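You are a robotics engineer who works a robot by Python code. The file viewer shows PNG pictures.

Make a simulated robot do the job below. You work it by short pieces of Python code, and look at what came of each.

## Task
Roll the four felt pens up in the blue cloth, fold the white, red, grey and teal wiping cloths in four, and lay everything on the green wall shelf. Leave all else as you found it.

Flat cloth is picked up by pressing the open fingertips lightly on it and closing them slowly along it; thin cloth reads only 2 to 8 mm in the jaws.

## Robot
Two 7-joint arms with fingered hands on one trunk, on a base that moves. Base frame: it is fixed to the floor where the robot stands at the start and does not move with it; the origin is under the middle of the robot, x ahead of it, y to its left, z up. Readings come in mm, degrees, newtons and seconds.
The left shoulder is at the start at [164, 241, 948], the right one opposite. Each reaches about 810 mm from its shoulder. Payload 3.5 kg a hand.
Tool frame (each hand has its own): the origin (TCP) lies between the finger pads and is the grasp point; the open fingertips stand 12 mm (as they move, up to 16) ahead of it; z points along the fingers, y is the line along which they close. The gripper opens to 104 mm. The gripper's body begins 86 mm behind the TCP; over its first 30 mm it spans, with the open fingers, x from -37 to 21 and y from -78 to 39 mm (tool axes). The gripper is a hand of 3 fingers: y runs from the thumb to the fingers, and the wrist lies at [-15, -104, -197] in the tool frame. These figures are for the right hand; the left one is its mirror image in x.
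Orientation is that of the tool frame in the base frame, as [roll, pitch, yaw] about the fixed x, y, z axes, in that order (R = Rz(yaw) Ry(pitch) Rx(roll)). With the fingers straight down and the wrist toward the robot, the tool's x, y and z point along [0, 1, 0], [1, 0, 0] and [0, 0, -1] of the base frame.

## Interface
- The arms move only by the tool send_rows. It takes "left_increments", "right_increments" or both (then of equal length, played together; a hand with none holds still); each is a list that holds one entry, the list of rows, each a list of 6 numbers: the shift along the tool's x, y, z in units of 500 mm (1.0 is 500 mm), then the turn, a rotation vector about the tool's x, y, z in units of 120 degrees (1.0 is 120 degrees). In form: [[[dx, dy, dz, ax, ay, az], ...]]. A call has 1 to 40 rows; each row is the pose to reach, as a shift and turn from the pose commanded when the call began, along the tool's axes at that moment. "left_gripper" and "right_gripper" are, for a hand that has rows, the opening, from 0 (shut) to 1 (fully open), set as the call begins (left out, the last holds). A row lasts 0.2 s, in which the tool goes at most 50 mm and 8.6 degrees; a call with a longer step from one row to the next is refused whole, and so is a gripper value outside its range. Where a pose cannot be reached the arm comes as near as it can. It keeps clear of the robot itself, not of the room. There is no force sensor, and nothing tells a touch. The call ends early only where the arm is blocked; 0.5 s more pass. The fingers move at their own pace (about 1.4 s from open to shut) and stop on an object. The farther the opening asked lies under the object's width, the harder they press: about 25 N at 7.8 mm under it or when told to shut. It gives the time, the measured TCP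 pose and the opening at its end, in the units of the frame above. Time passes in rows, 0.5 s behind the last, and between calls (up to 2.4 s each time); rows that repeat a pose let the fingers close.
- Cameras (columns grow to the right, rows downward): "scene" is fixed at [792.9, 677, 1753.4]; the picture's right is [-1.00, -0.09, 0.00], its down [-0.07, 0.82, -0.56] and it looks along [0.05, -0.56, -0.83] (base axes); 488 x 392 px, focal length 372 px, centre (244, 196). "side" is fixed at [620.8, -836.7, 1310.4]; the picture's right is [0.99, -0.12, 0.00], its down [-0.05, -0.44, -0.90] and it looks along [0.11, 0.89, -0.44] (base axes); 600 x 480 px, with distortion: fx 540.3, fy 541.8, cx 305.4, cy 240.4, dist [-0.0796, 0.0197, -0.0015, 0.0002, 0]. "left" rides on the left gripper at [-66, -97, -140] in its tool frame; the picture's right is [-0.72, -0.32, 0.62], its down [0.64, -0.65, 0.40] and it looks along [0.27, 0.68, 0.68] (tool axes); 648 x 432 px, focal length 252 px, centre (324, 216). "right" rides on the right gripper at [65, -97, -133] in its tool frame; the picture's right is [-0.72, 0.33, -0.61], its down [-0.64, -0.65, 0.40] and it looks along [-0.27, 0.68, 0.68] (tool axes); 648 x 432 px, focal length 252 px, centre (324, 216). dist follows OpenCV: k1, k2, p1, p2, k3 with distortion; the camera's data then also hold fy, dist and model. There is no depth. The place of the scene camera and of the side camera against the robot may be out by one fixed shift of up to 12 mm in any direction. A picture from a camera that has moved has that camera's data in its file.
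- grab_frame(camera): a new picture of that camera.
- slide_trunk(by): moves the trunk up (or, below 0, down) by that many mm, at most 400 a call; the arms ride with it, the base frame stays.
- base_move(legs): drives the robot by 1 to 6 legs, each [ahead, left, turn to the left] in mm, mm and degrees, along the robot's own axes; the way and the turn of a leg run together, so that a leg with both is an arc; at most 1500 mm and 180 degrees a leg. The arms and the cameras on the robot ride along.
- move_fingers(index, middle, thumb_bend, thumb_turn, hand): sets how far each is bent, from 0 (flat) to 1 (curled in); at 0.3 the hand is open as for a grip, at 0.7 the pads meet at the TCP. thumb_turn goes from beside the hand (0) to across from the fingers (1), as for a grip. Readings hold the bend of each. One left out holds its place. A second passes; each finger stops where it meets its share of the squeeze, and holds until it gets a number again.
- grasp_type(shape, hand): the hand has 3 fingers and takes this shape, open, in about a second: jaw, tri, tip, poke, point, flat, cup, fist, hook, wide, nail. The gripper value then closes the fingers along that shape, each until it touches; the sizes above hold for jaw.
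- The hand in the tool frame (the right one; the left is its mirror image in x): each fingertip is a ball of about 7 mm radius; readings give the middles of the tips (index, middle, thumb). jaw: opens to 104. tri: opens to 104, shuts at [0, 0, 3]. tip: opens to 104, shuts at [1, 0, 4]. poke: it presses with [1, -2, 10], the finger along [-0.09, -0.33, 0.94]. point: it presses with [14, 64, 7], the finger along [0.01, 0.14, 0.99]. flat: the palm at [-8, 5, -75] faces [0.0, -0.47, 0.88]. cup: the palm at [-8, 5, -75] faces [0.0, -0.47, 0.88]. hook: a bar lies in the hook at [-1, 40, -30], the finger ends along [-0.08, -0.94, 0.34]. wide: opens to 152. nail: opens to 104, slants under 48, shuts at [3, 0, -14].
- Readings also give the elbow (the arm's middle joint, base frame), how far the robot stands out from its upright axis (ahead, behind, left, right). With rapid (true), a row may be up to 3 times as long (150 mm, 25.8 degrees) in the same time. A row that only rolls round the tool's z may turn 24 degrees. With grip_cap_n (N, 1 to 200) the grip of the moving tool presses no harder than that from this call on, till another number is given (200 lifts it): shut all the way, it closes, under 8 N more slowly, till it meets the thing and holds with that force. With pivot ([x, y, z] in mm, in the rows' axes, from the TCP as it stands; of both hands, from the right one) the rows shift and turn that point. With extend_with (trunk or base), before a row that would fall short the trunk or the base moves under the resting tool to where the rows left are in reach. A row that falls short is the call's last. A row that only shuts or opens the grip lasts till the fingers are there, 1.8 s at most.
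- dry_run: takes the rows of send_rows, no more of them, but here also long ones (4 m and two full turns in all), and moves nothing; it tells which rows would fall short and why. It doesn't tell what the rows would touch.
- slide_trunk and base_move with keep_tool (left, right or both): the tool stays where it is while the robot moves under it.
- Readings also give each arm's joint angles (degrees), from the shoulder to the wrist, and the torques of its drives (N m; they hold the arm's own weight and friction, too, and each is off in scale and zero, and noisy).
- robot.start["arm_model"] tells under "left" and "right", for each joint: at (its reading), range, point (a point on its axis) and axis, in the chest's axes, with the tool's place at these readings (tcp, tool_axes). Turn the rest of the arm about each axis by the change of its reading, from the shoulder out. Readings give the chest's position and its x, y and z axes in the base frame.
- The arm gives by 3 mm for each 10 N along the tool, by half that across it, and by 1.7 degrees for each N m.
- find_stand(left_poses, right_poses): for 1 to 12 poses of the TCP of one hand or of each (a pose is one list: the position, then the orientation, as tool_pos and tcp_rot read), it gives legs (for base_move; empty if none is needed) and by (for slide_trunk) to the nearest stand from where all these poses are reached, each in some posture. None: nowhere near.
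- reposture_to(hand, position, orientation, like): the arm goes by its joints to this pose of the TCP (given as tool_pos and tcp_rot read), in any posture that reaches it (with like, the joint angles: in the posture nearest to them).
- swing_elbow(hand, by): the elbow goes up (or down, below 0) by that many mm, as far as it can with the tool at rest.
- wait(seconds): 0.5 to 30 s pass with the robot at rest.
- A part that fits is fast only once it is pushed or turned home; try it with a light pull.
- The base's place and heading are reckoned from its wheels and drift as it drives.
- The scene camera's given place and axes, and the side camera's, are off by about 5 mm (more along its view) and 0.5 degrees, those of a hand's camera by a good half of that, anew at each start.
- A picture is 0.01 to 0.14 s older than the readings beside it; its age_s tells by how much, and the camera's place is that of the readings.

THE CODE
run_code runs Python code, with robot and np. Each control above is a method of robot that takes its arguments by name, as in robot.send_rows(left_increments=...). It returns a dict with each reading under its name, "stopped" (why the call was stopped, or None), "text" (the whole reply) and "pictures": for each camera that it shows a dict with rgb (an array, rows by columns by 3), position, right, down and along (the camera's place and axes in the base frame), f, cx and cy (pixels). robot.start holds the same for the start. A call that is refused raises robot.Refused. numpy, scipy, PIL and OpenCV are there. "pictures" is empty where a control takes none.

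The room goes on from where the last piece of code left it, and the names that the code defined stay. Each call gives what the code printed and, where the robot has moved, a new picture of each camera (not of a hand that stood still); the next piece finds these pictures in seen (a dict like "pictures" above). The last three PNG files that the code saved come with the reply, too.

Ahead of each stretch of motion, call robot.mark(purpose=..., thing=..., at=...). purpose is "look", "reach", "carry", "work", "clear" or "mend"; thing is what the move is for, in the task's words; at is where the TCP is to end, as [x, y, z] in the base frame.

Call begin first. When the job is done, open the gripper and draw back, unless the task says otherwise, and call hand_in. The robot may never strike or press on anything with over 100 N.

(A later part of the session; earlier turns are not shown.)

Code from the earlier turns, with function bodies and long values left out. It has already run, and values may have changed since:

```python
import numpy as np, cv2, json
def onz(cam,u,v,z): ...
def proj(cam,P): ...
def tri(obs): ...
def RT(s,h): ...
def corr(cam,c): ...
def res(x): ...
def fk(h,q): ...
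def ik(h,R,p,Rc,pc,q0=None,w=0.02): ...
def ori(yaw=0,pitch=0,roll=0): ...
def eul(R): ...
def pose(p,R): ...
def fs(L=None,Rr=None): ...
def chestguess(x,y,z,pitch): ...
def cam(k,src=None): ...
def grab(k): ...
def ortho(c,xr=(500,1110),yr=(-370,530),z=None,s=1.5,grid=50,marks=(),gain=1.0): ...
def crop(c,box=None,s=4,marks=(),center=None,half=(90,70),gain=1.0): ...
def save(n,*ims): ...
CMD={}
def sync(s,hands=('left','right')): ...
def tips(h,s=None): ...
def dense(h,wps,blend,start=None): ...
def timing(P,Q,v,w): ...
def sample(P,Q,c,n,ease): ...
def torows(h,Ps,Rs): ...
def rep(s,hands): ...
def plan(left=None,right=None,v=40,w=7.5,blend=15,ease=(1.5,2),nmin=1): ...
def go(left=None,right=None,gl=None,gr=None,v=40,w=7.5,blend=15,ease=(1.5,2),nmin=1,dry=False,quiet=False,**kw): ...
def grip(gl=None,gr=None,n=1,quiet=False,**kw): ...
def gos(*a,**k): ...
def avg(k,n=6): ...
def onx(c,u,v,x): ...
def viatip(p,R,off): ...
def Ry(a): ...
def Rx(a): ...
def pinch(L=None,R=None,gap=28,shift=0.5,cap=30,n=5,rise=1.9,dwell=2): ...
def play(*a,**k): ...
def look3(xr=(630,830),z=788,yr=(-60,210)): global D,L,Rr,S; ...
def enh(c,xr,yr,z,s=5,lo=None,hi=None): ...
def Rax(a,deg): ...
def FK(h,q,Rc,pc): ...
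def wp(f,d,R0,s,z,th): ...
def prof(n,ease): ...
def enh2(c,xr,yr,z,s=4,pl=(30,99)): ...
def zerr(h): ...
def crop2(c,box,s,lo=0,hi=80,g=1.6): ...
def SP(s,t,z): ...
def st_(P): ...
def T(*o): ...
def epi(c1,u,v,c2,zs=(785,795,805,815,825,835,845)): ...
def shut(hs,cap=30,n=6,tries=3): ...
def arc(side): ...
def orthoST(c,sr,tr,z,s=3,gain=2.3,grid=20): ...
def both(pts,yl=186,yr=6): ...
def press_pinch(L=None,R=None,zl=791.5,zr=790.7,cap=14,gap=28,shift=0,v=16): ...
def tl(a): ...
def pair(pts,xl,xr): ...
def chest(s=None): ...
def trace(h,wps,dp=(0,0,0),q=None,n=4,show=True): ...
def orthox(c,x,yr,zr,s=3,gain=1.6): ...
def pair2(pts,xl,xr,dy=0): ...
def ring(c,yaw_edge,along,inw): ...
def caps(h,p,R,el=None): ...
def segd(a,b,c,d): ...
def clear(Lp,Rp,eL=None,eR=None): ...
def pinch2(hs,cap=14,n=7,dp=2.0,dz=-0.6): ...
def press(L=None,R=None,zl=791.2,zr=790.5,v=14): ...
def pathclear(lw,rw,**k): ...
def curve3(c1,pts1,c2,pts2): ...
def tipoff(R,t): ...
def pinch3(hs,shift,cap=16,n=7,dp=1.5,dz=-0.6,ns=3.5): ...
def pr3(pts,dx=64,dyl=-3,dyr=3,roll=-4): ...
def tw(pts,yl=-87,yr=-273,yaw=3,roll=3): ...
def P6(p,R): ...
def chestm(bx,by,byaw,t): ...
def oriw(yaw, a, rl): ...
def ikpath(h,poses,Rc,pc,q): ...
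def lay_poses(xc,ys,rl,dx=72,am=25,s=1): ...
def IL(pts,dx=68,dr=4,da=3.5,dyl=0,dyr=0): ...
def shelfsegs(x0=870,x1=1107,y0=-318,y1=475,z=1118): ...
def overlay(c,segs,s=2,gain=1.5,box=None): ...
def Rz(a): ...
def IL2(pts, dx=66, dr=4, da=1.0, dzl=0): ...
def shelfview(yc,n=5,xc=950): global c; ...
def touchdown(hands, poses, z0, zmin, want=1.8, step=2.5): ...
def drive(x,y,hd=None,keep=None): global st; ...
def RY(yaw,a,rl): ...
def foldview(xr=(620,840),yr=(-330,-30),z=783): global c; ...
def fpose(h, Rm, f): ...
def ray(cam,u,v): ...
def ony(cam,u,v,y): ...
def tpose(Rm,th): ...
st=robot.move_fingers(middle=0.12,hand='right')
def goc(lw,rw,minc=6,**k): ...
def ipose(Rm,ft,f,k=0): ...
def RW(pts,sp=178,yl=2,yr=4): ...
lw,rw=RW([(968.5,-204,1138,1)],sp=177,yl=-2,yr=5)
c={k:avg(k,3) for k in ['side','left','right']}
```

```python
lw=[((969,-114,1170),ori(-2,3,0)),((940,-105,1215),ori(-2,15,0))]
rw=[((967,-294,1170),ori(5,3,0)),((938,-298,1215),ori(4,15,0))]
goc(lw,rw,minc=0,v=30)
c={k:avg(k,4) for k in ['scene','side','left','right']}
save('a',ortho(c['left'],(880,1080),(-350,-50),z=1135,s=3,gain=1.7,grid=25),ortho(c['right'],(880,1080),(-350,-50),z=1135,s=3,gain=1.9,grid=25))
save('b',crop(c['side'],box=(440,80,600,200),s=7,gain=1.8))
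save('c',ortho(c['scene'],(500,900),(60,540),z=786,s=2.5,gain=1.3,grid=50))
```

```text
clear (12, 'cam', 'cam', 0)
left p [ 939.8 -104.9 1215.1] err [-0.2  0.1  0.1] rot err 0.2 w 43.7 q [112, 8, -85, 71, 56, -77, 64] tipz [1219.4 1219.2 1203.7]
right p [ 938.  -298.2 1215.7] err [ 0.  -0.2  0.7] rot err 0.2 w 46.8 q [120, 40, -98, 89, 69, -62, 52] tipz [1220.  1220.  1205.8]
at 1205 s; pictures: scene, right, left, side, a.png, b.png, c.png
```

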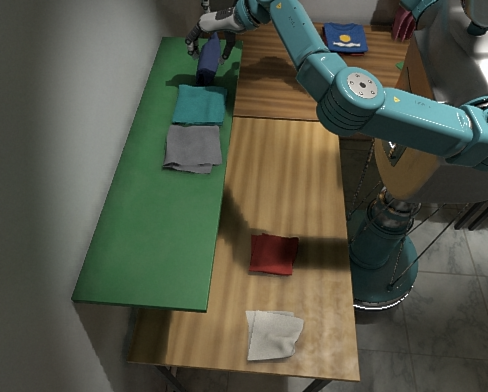

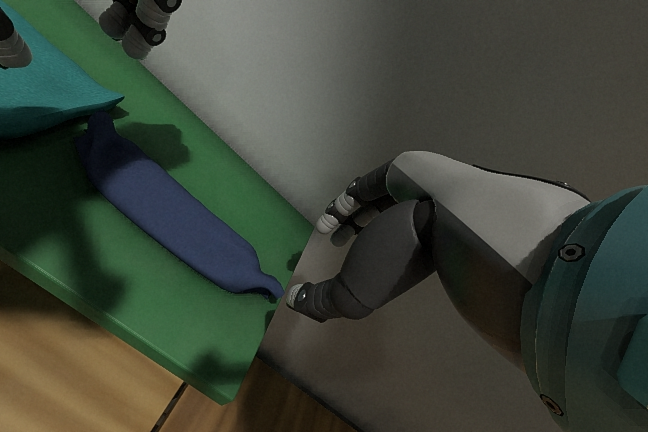

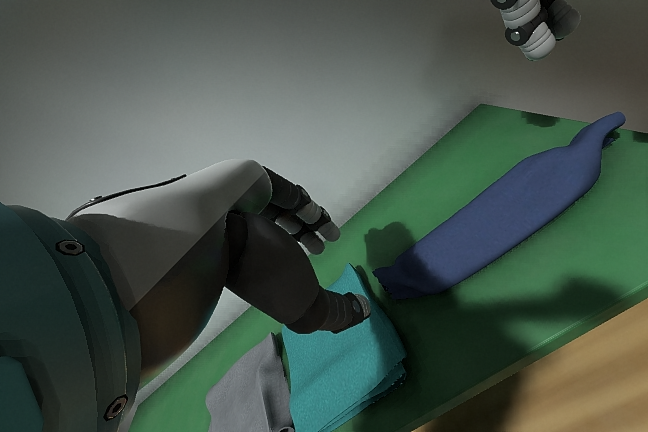

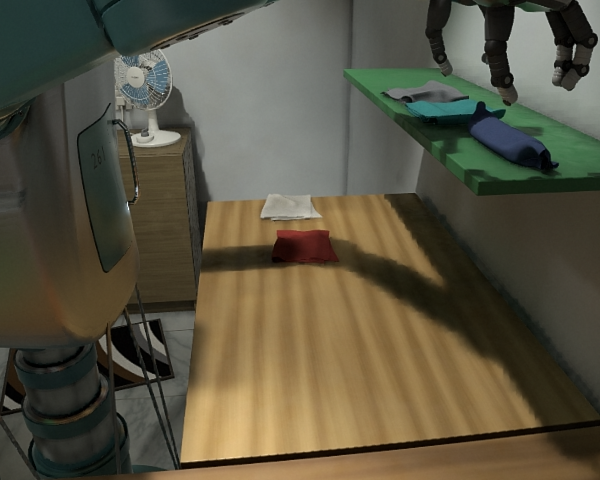

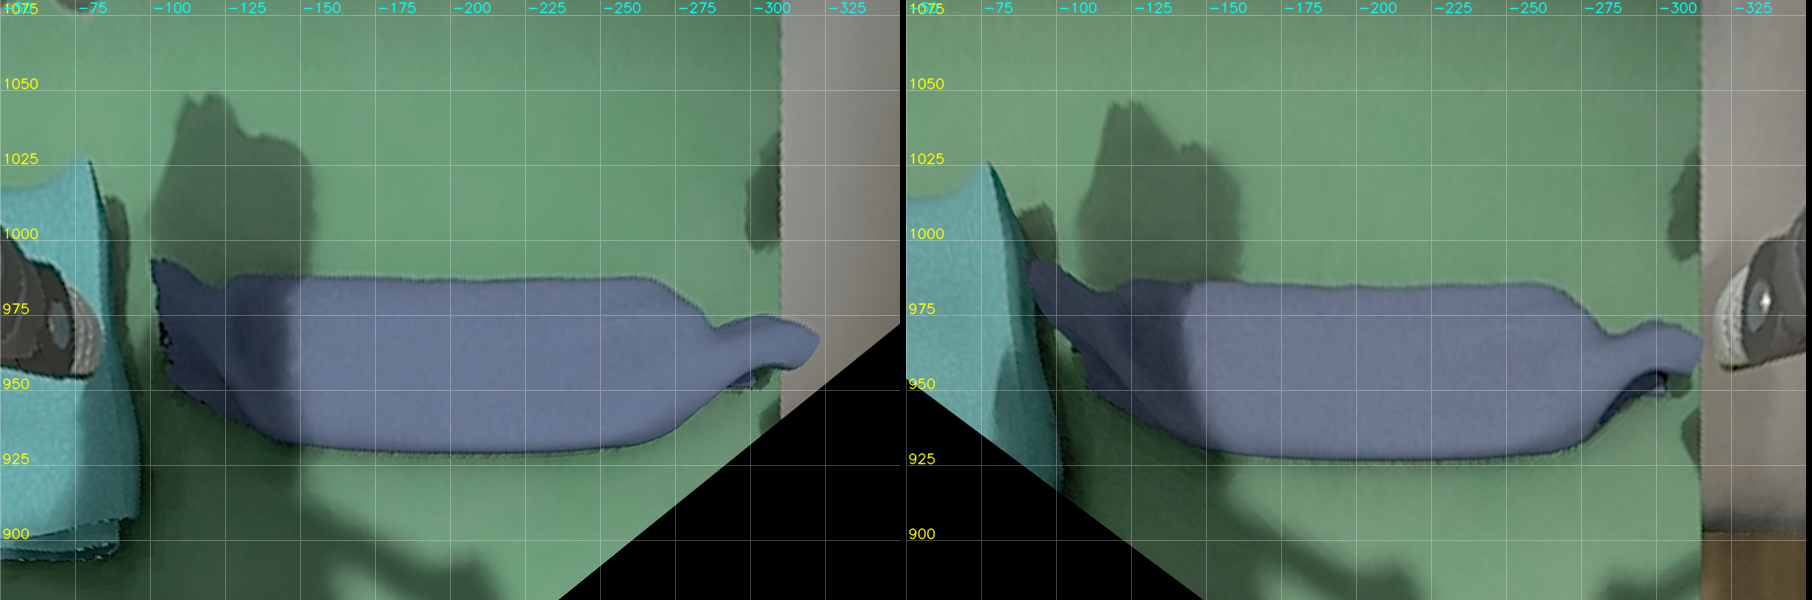

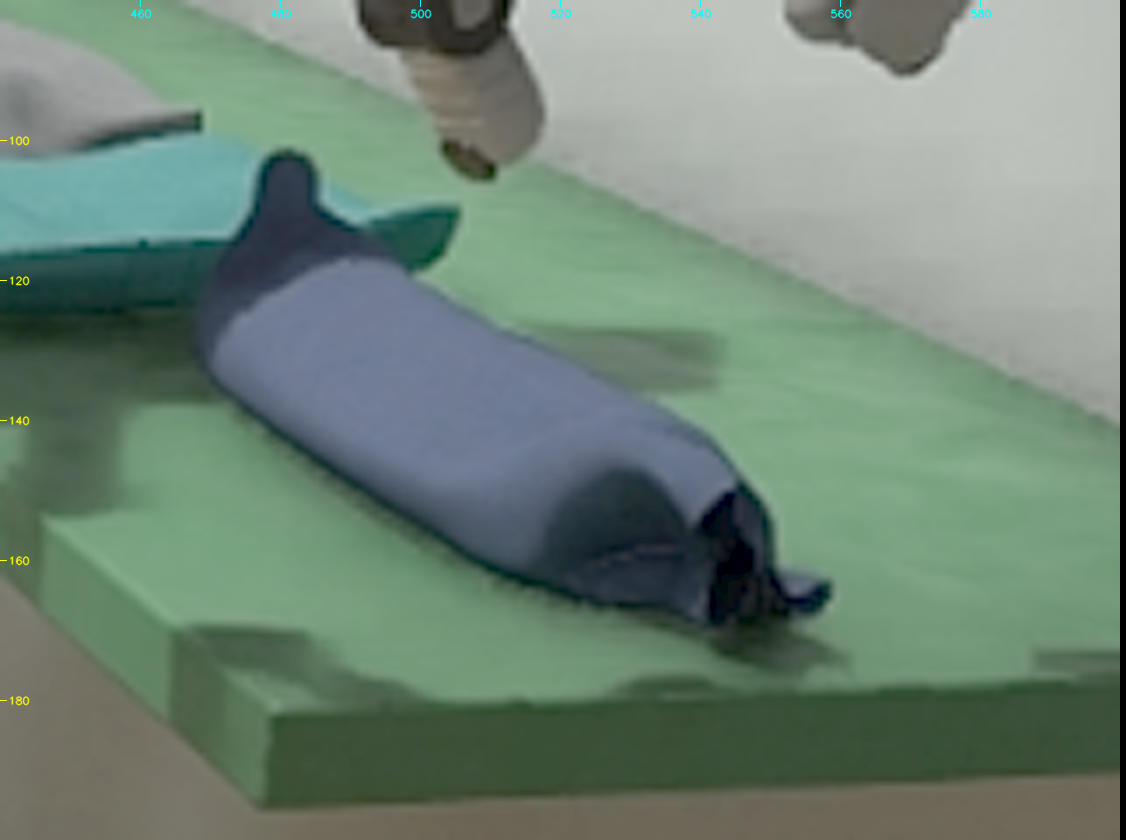

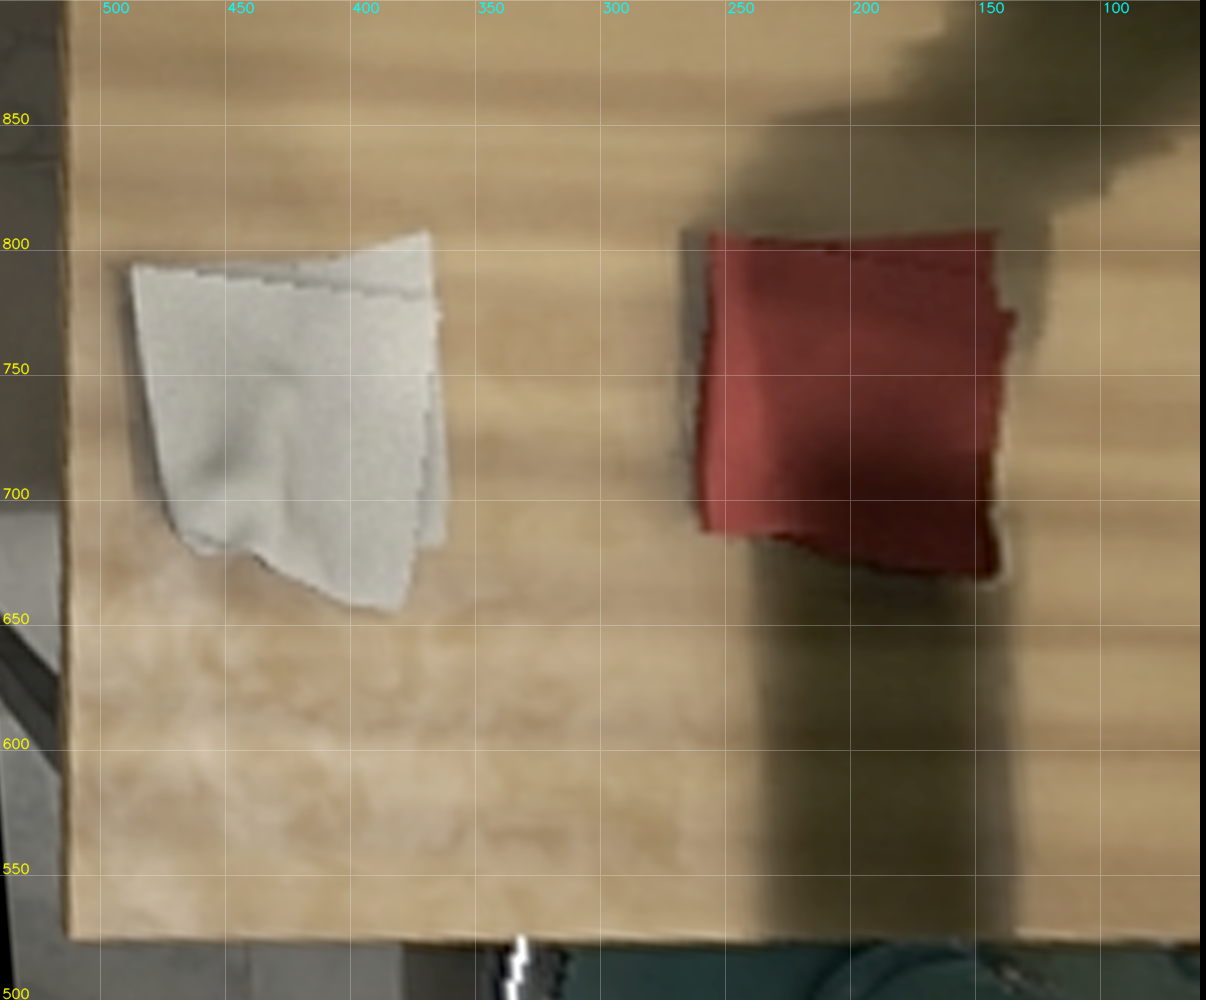

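```python
def SW(pts,sp=76):
    """side-by-side hands: (x,yc,z,pitch,roll)"""
    return [((x,y+sp/2,z),ori(0,a,-r)) for x,y,z,a,r in pts],[((x,y-sp/2,z),ori(0,a,r)) for x,y,z,a,r in pts]
for r in (18,20,22,25):
    for sp in (70,76,82):
        l,rr=SW([(511,200,786,75,r)],sp); print(r,sp,clear(l[0],rr[0]),end=' | ')
    print()
qL=np.array(st['left_joint angles']);qR=np.array(st['right_joint angles'])
for t in (0,80,160):
  for bx in (-150,-80,-10,60):
    Rc,pc=chestm(bx,200,0,t)
    l,rr=SW([(760,200,795,4,22),(560,200,795,4,22),(490,200,790,60,22),(511,200,786,75,22),(490,200,900,70,22)])
    o=ikpath('right',rr,Rc,pc,qR)
    print(t,bx,[(e,m) for q,e,m,el in o],o[3][0],o[3][3])
```

```text
18 70 (-13, 'cam', 'cam') | 18 76 (-7, 'cam', 'cam') | 18 82 (-1, 'cam', 'cam') | 
20 70 (-2, 'cam', 'cam') | 20 76 (4, 'cam', 'cam') | 20 82 (10, 'cam', 'cam') | 
22 70 (9, 'cam', 'cam') | 22 76 (15, 'cam', 'cam') | 22 82 (21, 'cam', 'cam') | 
25 70 (25, 'cam', 'cam') | 25 76 (31, 'cam', 'cam') | 25 82 (37, 'cam', 'cam') | 
0 -150 [(42.0, 9), (0.0, 48), (0.0, 22), (0.0, 35), (0.0, 16)] [ 44.  23. -48. 109. -79. -33. 105.] [ 134. -136.  686.]
0 -80 [(0.0, 27), (0.0, 33), (0.0, 10), (0.0, 23), (0.0, 3)] [ 37.  28. -53. 121. -79. -40.  99.] [ 167. -160.  681.]
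0 -10 [(0.0, 43), (0.0, 17), (0.0, 0), (0.0, 12), (31.6, 0)] [ 26.  29. -54. 132. -86. -42.  95.] [ 182. -167.  673.]
0 60 [(0.0, 48), (0.0, 3), (21.0, 0), (0.0, 6), (55.6, 0)] [ 20.  33. -64. 138. -96. -49.  94.] [ 219. -185.  681.]
80 -150 [(73.1, 9), (0.0, 45), (0.0, 40), (0.0, 39), (0.0, 30)] [ 52.  25. -70.  87. -90. -50. 133.] [ 151. -144.  800.]
80 -80 [(17.6, 9), (0.0, 43), (0.0, 27), (0.0, 43), (0.0, 17)] [ 42.  29. -68. 101. -92. -52. 124.] [ 175. -164.  781.]
80 -10 [(0.0, 37), (0.0, 26), (0.0, 17), (0.0, 32), (0.0, 6)] [ 33.  32. -69. 112. -96. -55. 118.] [ 201. -179.  772.]
80 60 [(0.0, 47), (0.0, 11), (0.0, 11), (0.0, 24), (7.8, 0)] [  24.   35.  -72.  120. -102.  -59.  113.] [ 230. -191.  769.]
160 -150 [(116.5, 9), (0.0, 38), (0.0, 41), (0.0, 16), (0.0, 47)] [ 54.  14. -84.  56. -96. -61. 156.] [147. -88. 888.]
160 -80 [(58.1, 9), (0.0, 47), (0.0, 47), (0.0, 28), (0.0, 35)] [ 44.  22. -81.  75. -97. -62. 144.] [ 176. -128.  868.]
160 -10 [(2.5, 10), (0.0, 40), (0.0, 38), (0.0, 37), (0.0, 24)] [  35.   27.  -79.   88. -100.  -65.  135.] [ 203. -152.  854.]
160 60 [(0.0, 39), (0.0, 24), (0.0, 30), (0.0, 42), (0.0, 15)] [  27.   30.  -79.   97. -105.  -68.  130.] [ 231. -167.  846.]
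at 1205 s; pictures: none, as the robot has not moved
```

```python
for t in (160,200,240,277):
  for bx in (40,90,140):
    Rc,pc=chestm(bx,200,0,t)
    l,rr=SW([(760,200,795,4,22),(560,200,795,4,22),(490,200,790,60,22),(511,200,786,75,22),(520,200,900,70,22),(650,200,1100,65,22),(700,200,1260,65,22)])
    o=ikpath('right',rr,Rc,pc,qR)
    print(t,bx,[(e,m) for q,e,m,el in o],o[3][0],o[3][3])
for t in (160,200,240,277):
  for bx in (290,330):
    Rc,pc=chestm(bx,262,0,t)
    l,rr=SW([(960,262,1260,65,22),(1045,262,1230,65,22),(990,262,1180,55,22),(930,262,1140,40,22),(880,262,1180,35,22)])
    o=ikpath('right',rr,Rc,pc,qR)
    print(t,bx,[(e,m) for q,e,m,el in o],o[3][0],o[3][3])
```

```text
160 40 [(0.0, 37), (0.0, 28), (0.0, 32), (0.0, 41), (0.0, 21), (0.0, 21), (0.0, 38)] [  29.   29.  -79.   95. -104.  -67.  131.] [ 223. -164.  848.]
160 90 [(0.0, 43), (0.0, 18), (0.0, 28), (0.0, 44), (0.0, 15), (0.0, 11), (0.0, 27)] [  23.   31.  -80.  100. -108.  -69.  128.] [ 243. -172.  844.]
160 140 [(0.0, 49), (0.0, 9), (0.0, 25), (0.0, 40), (0.0, 11), (0.0, 1), (0.0, 17)] [  17.   32.  -82.  104. -113.  -72.  125.] [ 264. -178.  843.]
200 40 [(0.0, 28), (0.0, 37), (0.0, 44), (0.0, 32), (0.0, 31), (0.0, 27), (0.0, 40)] [  29.   25.  -83.   81. -105.  -71.  140.] [ 221. -141.  885.]
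200 90 [(0.0, 39), (0.0, 27), (0.0, 39), (0.0, 36), (0.0, 25), (0.0, 16), (0.0, 28)] [  23.   27.  -83.   87. -108.  -73.  136.] [ 241. -152.  880.]
200 140 [(0.0, 45), (0.0, 18), (0.0, 36), (0.0, 39), (0.0, 21), (0.0, 6), (0.0, 17)] [  17.   28.  -84.   91. -113.  -76.  132.] [ 261. -159.  877.]
240 40 [(13.4, 10), (0.0, 47), (0.0, 37), (0.0, 23), (0.0, 42), (0.0, 34), (0.0, 42)] [  29.   18.  -86.   65. -105.  -75.  149.] [ 217. -108.  921.]
240 90 [(0.0, 32), (0.0, 36), (0.0, 40), (0.0, 28), (0.0, 36), (0.0, 23), (0.0, 30)] [  23.   21.  -85.   72. -109.  -77.  144.] [ 237. -123.  915.]
240 140 [(0.0, 40), (0.0, 27), (0.0, 42), (0.0, 32), (0.0, 31), (0.0, 13), (0.0, 19)] [  17.   23.  -85.   77. -112.  -79.  140.] [ 258. -134.  910.]
277 40 [(40.7, 9), (0.0, 46), (0.0, 27), (0.0, 11), (0.0, 39), (0.0, 41), (0.0, 45)] [  28.    9.  -89.   43. -105.  -80.  161.] [210. -58. 955.]
277 90 [(1.8, 11), (0.0, 46), (0.1, 31), (0.0, 18), (0.0, 43), (0.0, 30), (0.0, 33)] [  22.   14.  -88.   54. -108.  -81.  154.] [232. -84. 947.]
277 140 [(0.0, 35), (0.0, 36), (0.0, 33), (0.0, 23), (0.0, 41), (0.0, 19), (0.0, 22)] [  17.   17.  -87.   61. -112.  -83.  149.] [ 253. -100.  942.]
160 290 [(0.0, 41), (0.0, 42), (0.0, 45), (0.0, 34), (0.0, 29)] [ 97.  31. -65. 110.  26. -69.  78.] [ 660. -111. 1100.]
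160 330 [(0.0, 31), (0.0, 45), (0.0, 35), (0.0, 25), (0.0, 21)] [101.  34. -69. 119.  27. -74.  84.] [ 693. -125. 1116.]
200 290 [(0.0, 42), (0.0, 41), (0.0, 46), (0.0, 36), (0.0, 29)] [ 85.  29. -62. 108.  19. -65.  75.] [ 641. -103. 1099.]
200 330 [(0.0, 32), (0.0, 44), (0.0, 38), (0.0, 26), (0.0, 20)] [ 88.  32. -65. 118.  19. -71.  80.] [ 676. -118. 1109.]
240 290 [(0.0, 45), (0.0, 39), (0.0, 44), (0.0, 39), (0.0, 30)] [ 74.  27. -58. 105.  13. -61.  71.] [ 617.  -92. 1099.]
240 330 [(0.0, 35), (0.0, 42), (0.0, 42), (0.0, 29), (0.0, 21)] [ 73.  29. -59. 115.  12. -67.  74.] [ 650. -105. 1096.]
277 290 [(0.0, 48), (0.0, 36), (0.0, 43), (0.0, 44), (0.0, 33)] [ 65.  25. -56. 100.   9. -55.  69.] [ 593.  -82. 1108.]
277 330 [(0.0, 38), (0.0, 40), (0.0, 45), (0.0, 34), (0.0, 24)] [ 62.  27. -55. 110.   7. -62.  70.] [ 621.  -93. 1096.]
at 1205 s; pictures: none, as the robot has not moved
```

```python
robot.mark(purpose='reach',thing='red wiping cloth',at=[755,240,850])
drive(150,200,0)
l0=CMD['left'][1];r0=CMD['right'][1]
lw=[((765,235,1160),ori(0,14,-6)),((750,250,980),ori(0,8,-18)),((750,240,850),ori(0,4,-22))]
rw=[((763,50,1160),ori(0,14,6)),((750,135,980),ori(0,8,18)),((750,162,850),ori(0,4,22))]
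goc(lw,rw,gl=48,gr=48,v=40)
c={k:avg(k,4) for k in ['scene','side','left','right']}
save('a',ortho(c['left'],(630,850),(100,300),z=787,s=4,gain=1.8,grid=25),ortho(c['right'],(630,850),(100,300),z=787,s=4,gain=2,grid=25))
save('b',crop(c['side'],center=(740,200,800),half=(70,50),s=7,gain=1.6))
print(tips('left').round(1),tips('right').round(1))
```

```text
base None [151.8, 212.6, 0.3] [789.8, 212.8, 1215.2] [789.2, 19.5, 1215.5]
clear (17, 'cam', 'cam', 11)
left p [749.5 240.  849.6] err [-0.5  0.  -0.4] rot err 0.1 w 46.5 q [71, 22, -92, 76, 32, -39, 87] tipz [849.9 843.8 844.9]
right p [749.7 162.3 849.8] err [-0.3  0.3 -0.2] rot err 0.0 w 48.2 q [78, 25, -104, 79, 32, -35, 96] tipz [850.2 844.  844.4]
[[780.7 233.5 849.9]
 [780.8 249.1 843.8]
 [717.8 239.1 844.9]] [[781.3 169.3 850.2]
 [781.2 153.9 844. ]
 [718.3 164.  844.4]]
at 1210 s; pictures: scene, right, left, side, a.png, b.png
```

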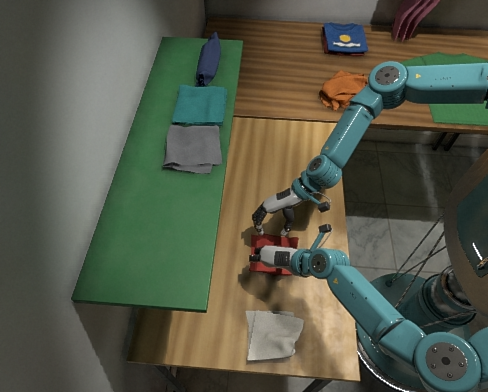

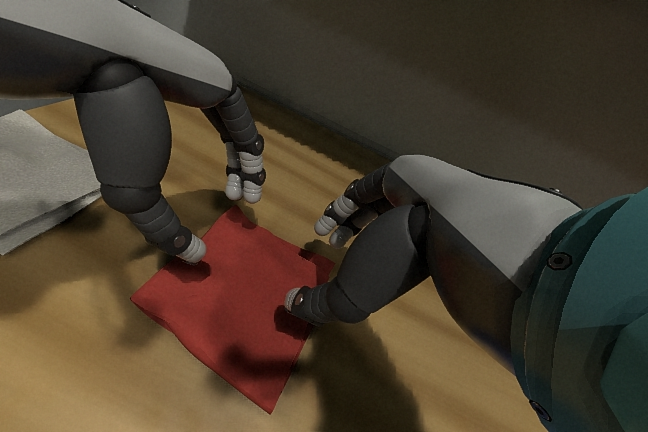

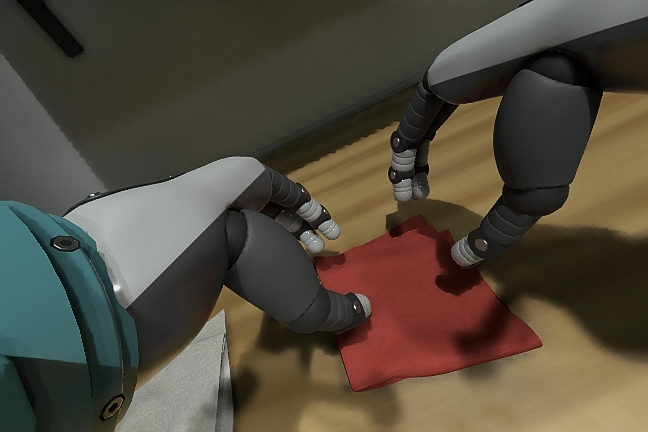

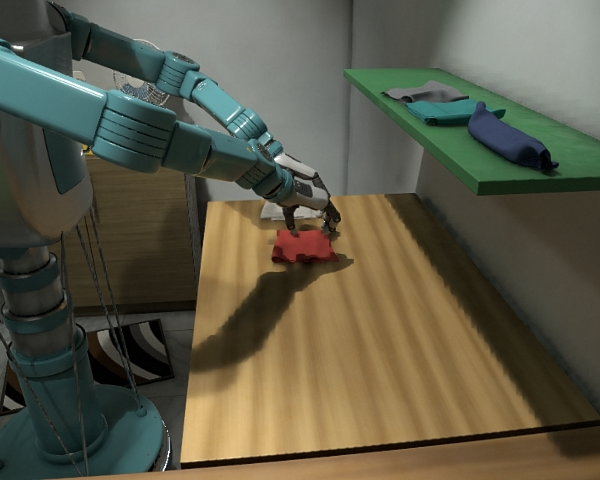

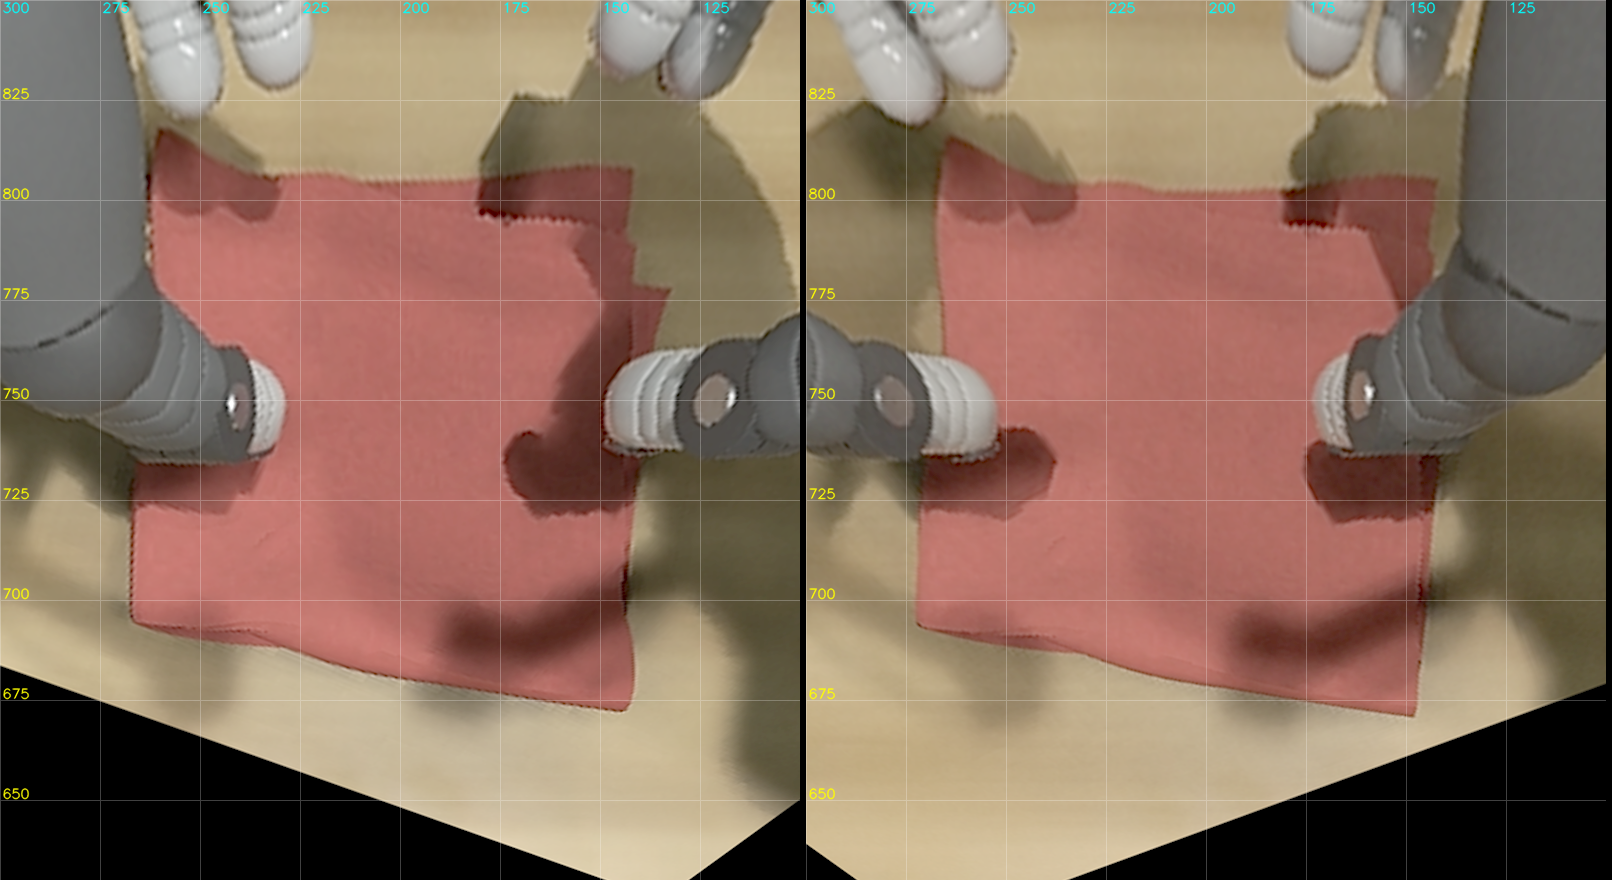

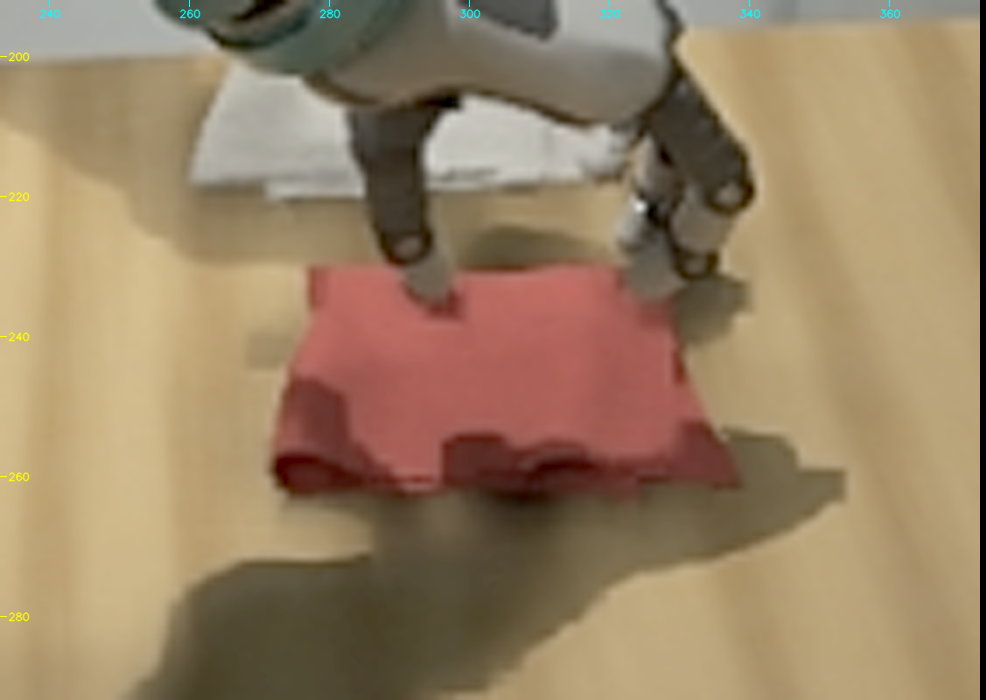

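```python
robot.mark(purpose='reach',thing='red wiping cloth',at=[750,242,795])
RL=ori(0,4.3,-22);RR=ori(0,4.3,22)
press(((750,242),RL),((747,168),RR),795,795)
print(tips('left').round(1),tips('right').round(1),st['left_gripper_width'],st['right_gripper_width'])
```

```text
above [np.float64(0.5), np.float64(0.1)] [46.5, 48.2]
press [np.float64(3.3), np.float64(2.3)]
[[781.8 235.1 799. ]
 [781.9 250.7 792.9]
 [718.9 240.7 793.1]] [[778.4 175.  798. ]
 [778.4 159.5 791.8]
 [715.6 169.7 791.6]] 47.3 48.2
at 1213 s; pictures: scene, right, left, side
```

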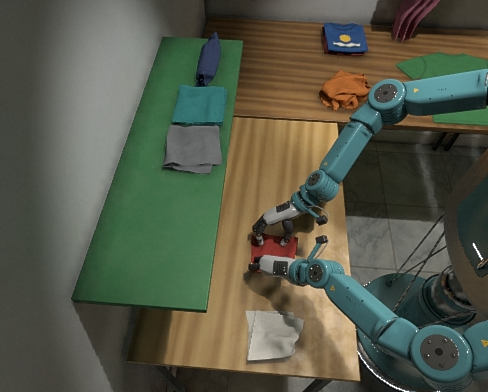

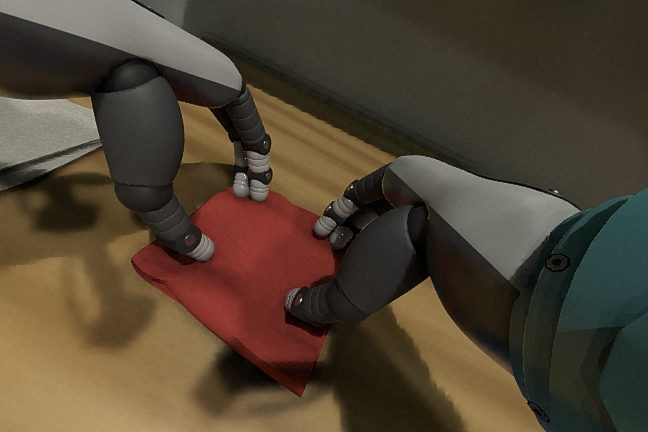

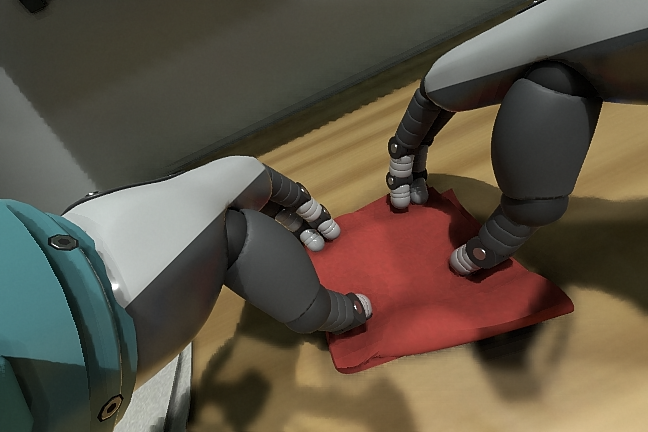

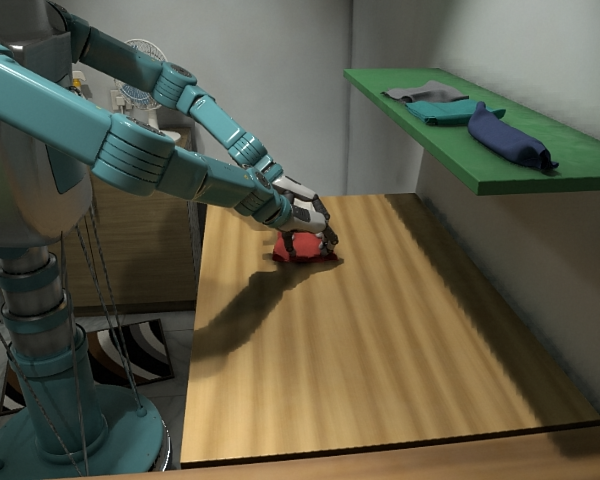

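```python
robot.mark(purpose='carry',thing='red wiping cloth',at=[640,242,796])
goc([((640,242,796),RL)],[((637,168,795.3),RR)],v=18)
c={k:avg(k,3) for k in ['side','left','right']}
save('a',ortho(c['left'],(520,740),(100,300),z=787,s=4,gain=1.8,grid=25),ortho(c['right'],(520,740),(100,300),z=787,s=4,gain=2,grid=25))
save('b',crop(c['side'],center=(630,200,800),half=(70,50),s=7,gain=1.6))
print(tips('left').round(1),tips('right').round(1))
```

```text
clear (13, 'cam', 'cam', 0)
left p [640.8 241.8 798.3] err [ 0.8 -0.2  2.3] rot err 0.1 w 47.6 q [56, 29, -90, 96, 8, -50, 100] tipz [798.8 792.8 792.1]
right p [637.7 168.4 797. ] err [0.7 0.4 1.7] rot err 0.3 w 48.2 q [62, 31, -99, 98, 7, -48, 109] tipz [797.7 791.2 791.3]
[[672.  235.3 798.8]
 [672.1 250.9 792.8]
 [608.4 240.7 792.1]] [[669.2 175.4 797.7]
 [668.2 159.7 791.2]
 [606.4 170.1 791.3]]
at 1215 s; pictures: scene, right, left, side, a.png, b.png
```

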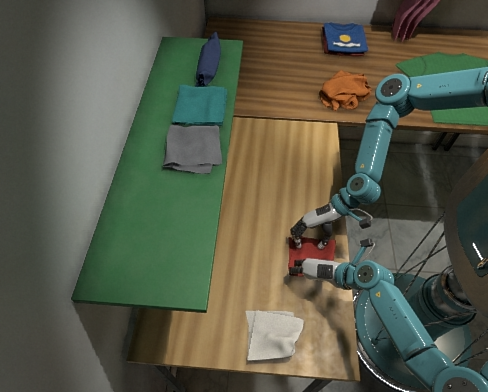

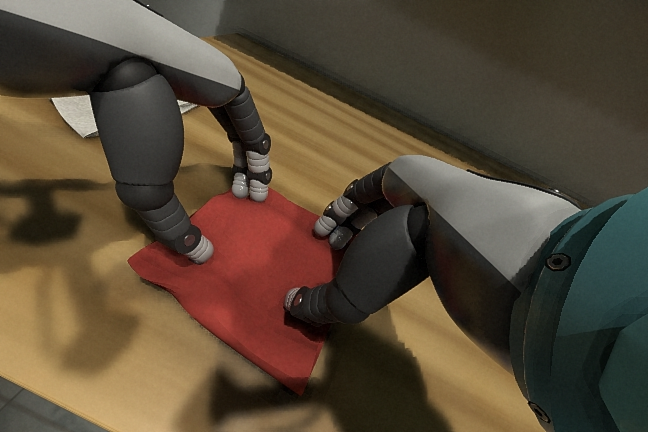

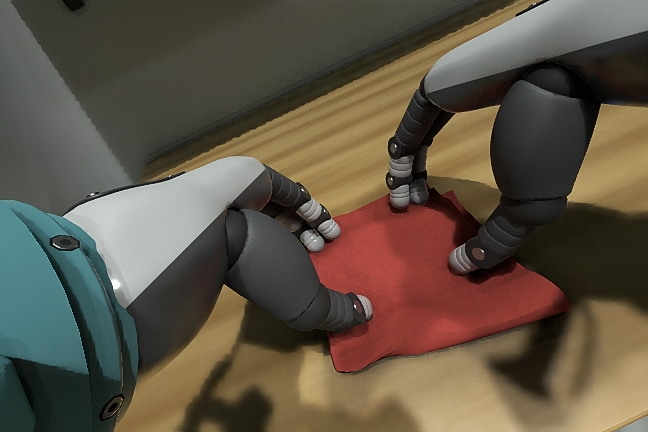

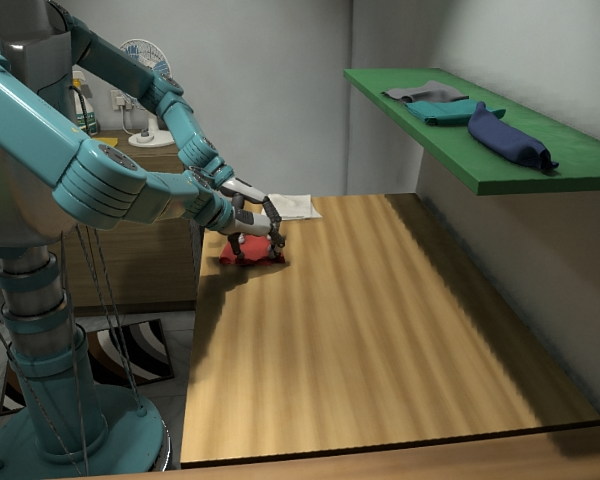

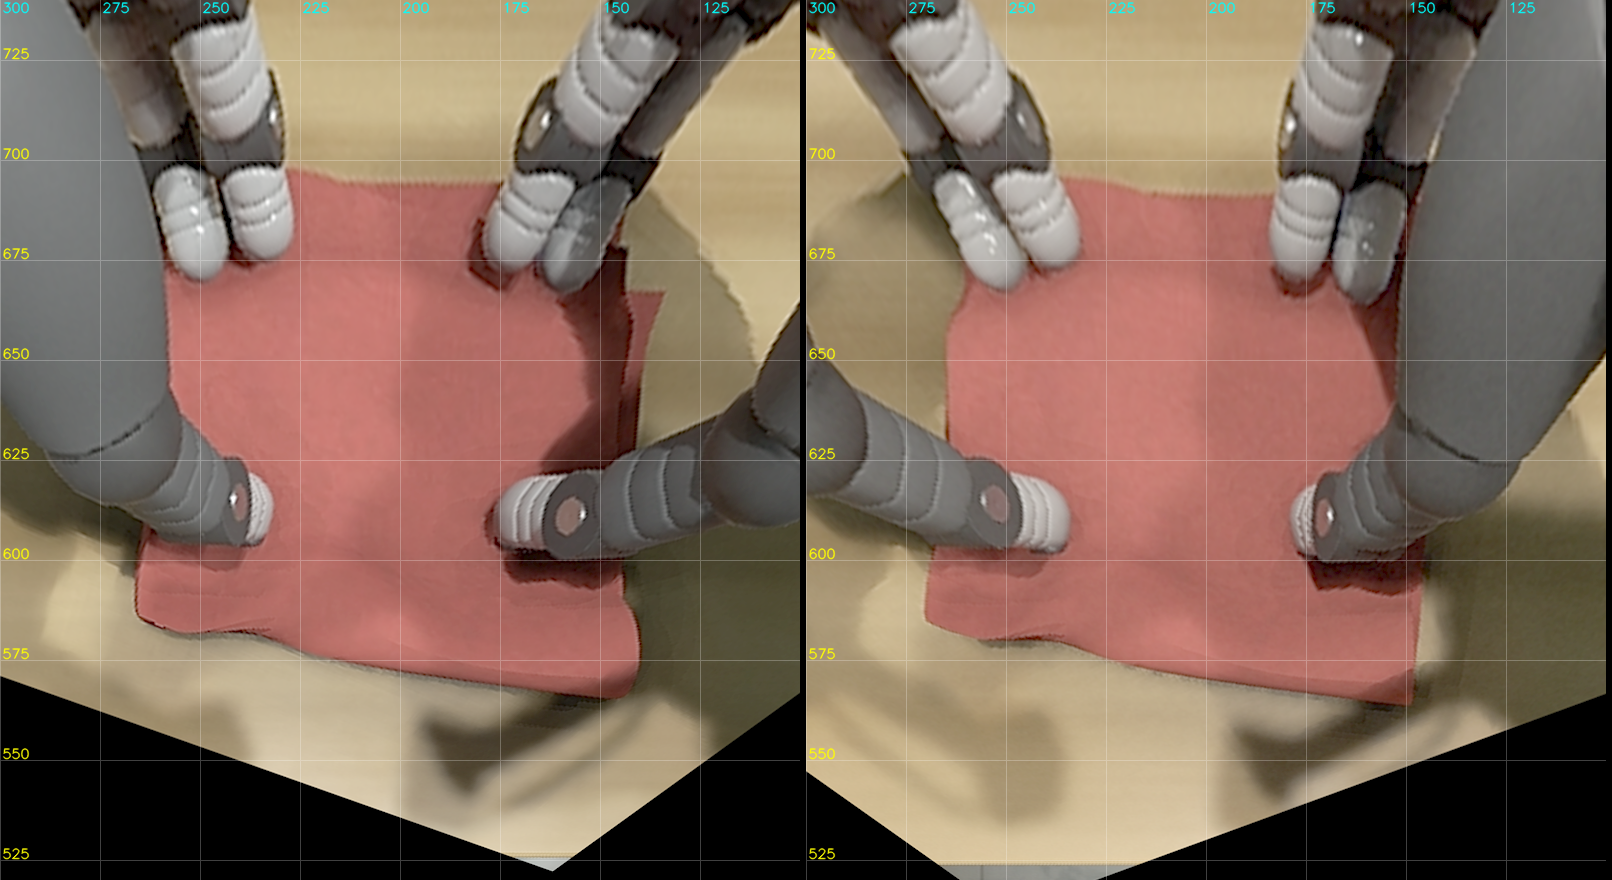

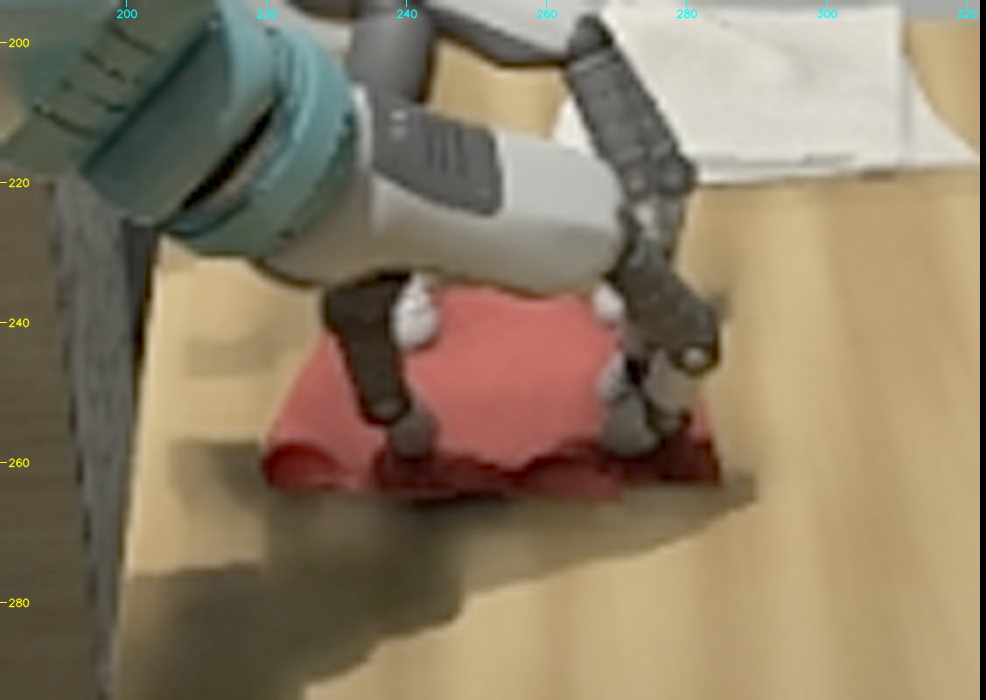

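```python
robot.mark(purpose='carry',thing='red wiping cloth',at=[545,242,796])
RL=ori(3,4.3,-22);RR=ori(3,4.3,22)
goc([((545,242,796),RL)],[((548,168,795.3),RR)],v=18,ease=(1.5,3))
c={k:avg(k,3) for k in ['scene','side','left','right']}
save('a',ortho(c['left'],(440,640),(100,300),z=787,s=4,gain=1.8,grid=25),ortho(c['right'],(440,640),(100,300),z=787,s=4,gain=2,grid=25))
save('b',crop(c['side'],center=(530,200,790),half=(50,40),s=9,gain=1.6))
print(tips('left').round(1),tips('right').round(1))
```

```text
clear (13, 'cam', 'cam', 0)
left p [545.  241.8 796.7] err [ 0.  -0.2  0.7] rot err 0.3 w 47.9 q [47, 33, -92, 114, -5, -65, 108] tipz [797.2 791.  792.3]
right p [549.  168.6 797.1] err [1.  0.6 1.8] rot err 0.3 w 48.7 q [56, 37, -101, 114, -3, -58, 112] tipz [797.8 791.7 791.3]
[[576.4 236.7 797.2]
 [577.2 252.3 791. ]
 [513.1 238.3 792.3]] [[580.2 177.2 797.8]
 [580.9 161.1 791.7]
 [516.6 167.5 791.3]]
at 1217 s; pictures: scene, right, left, side, a.png, b.png
```

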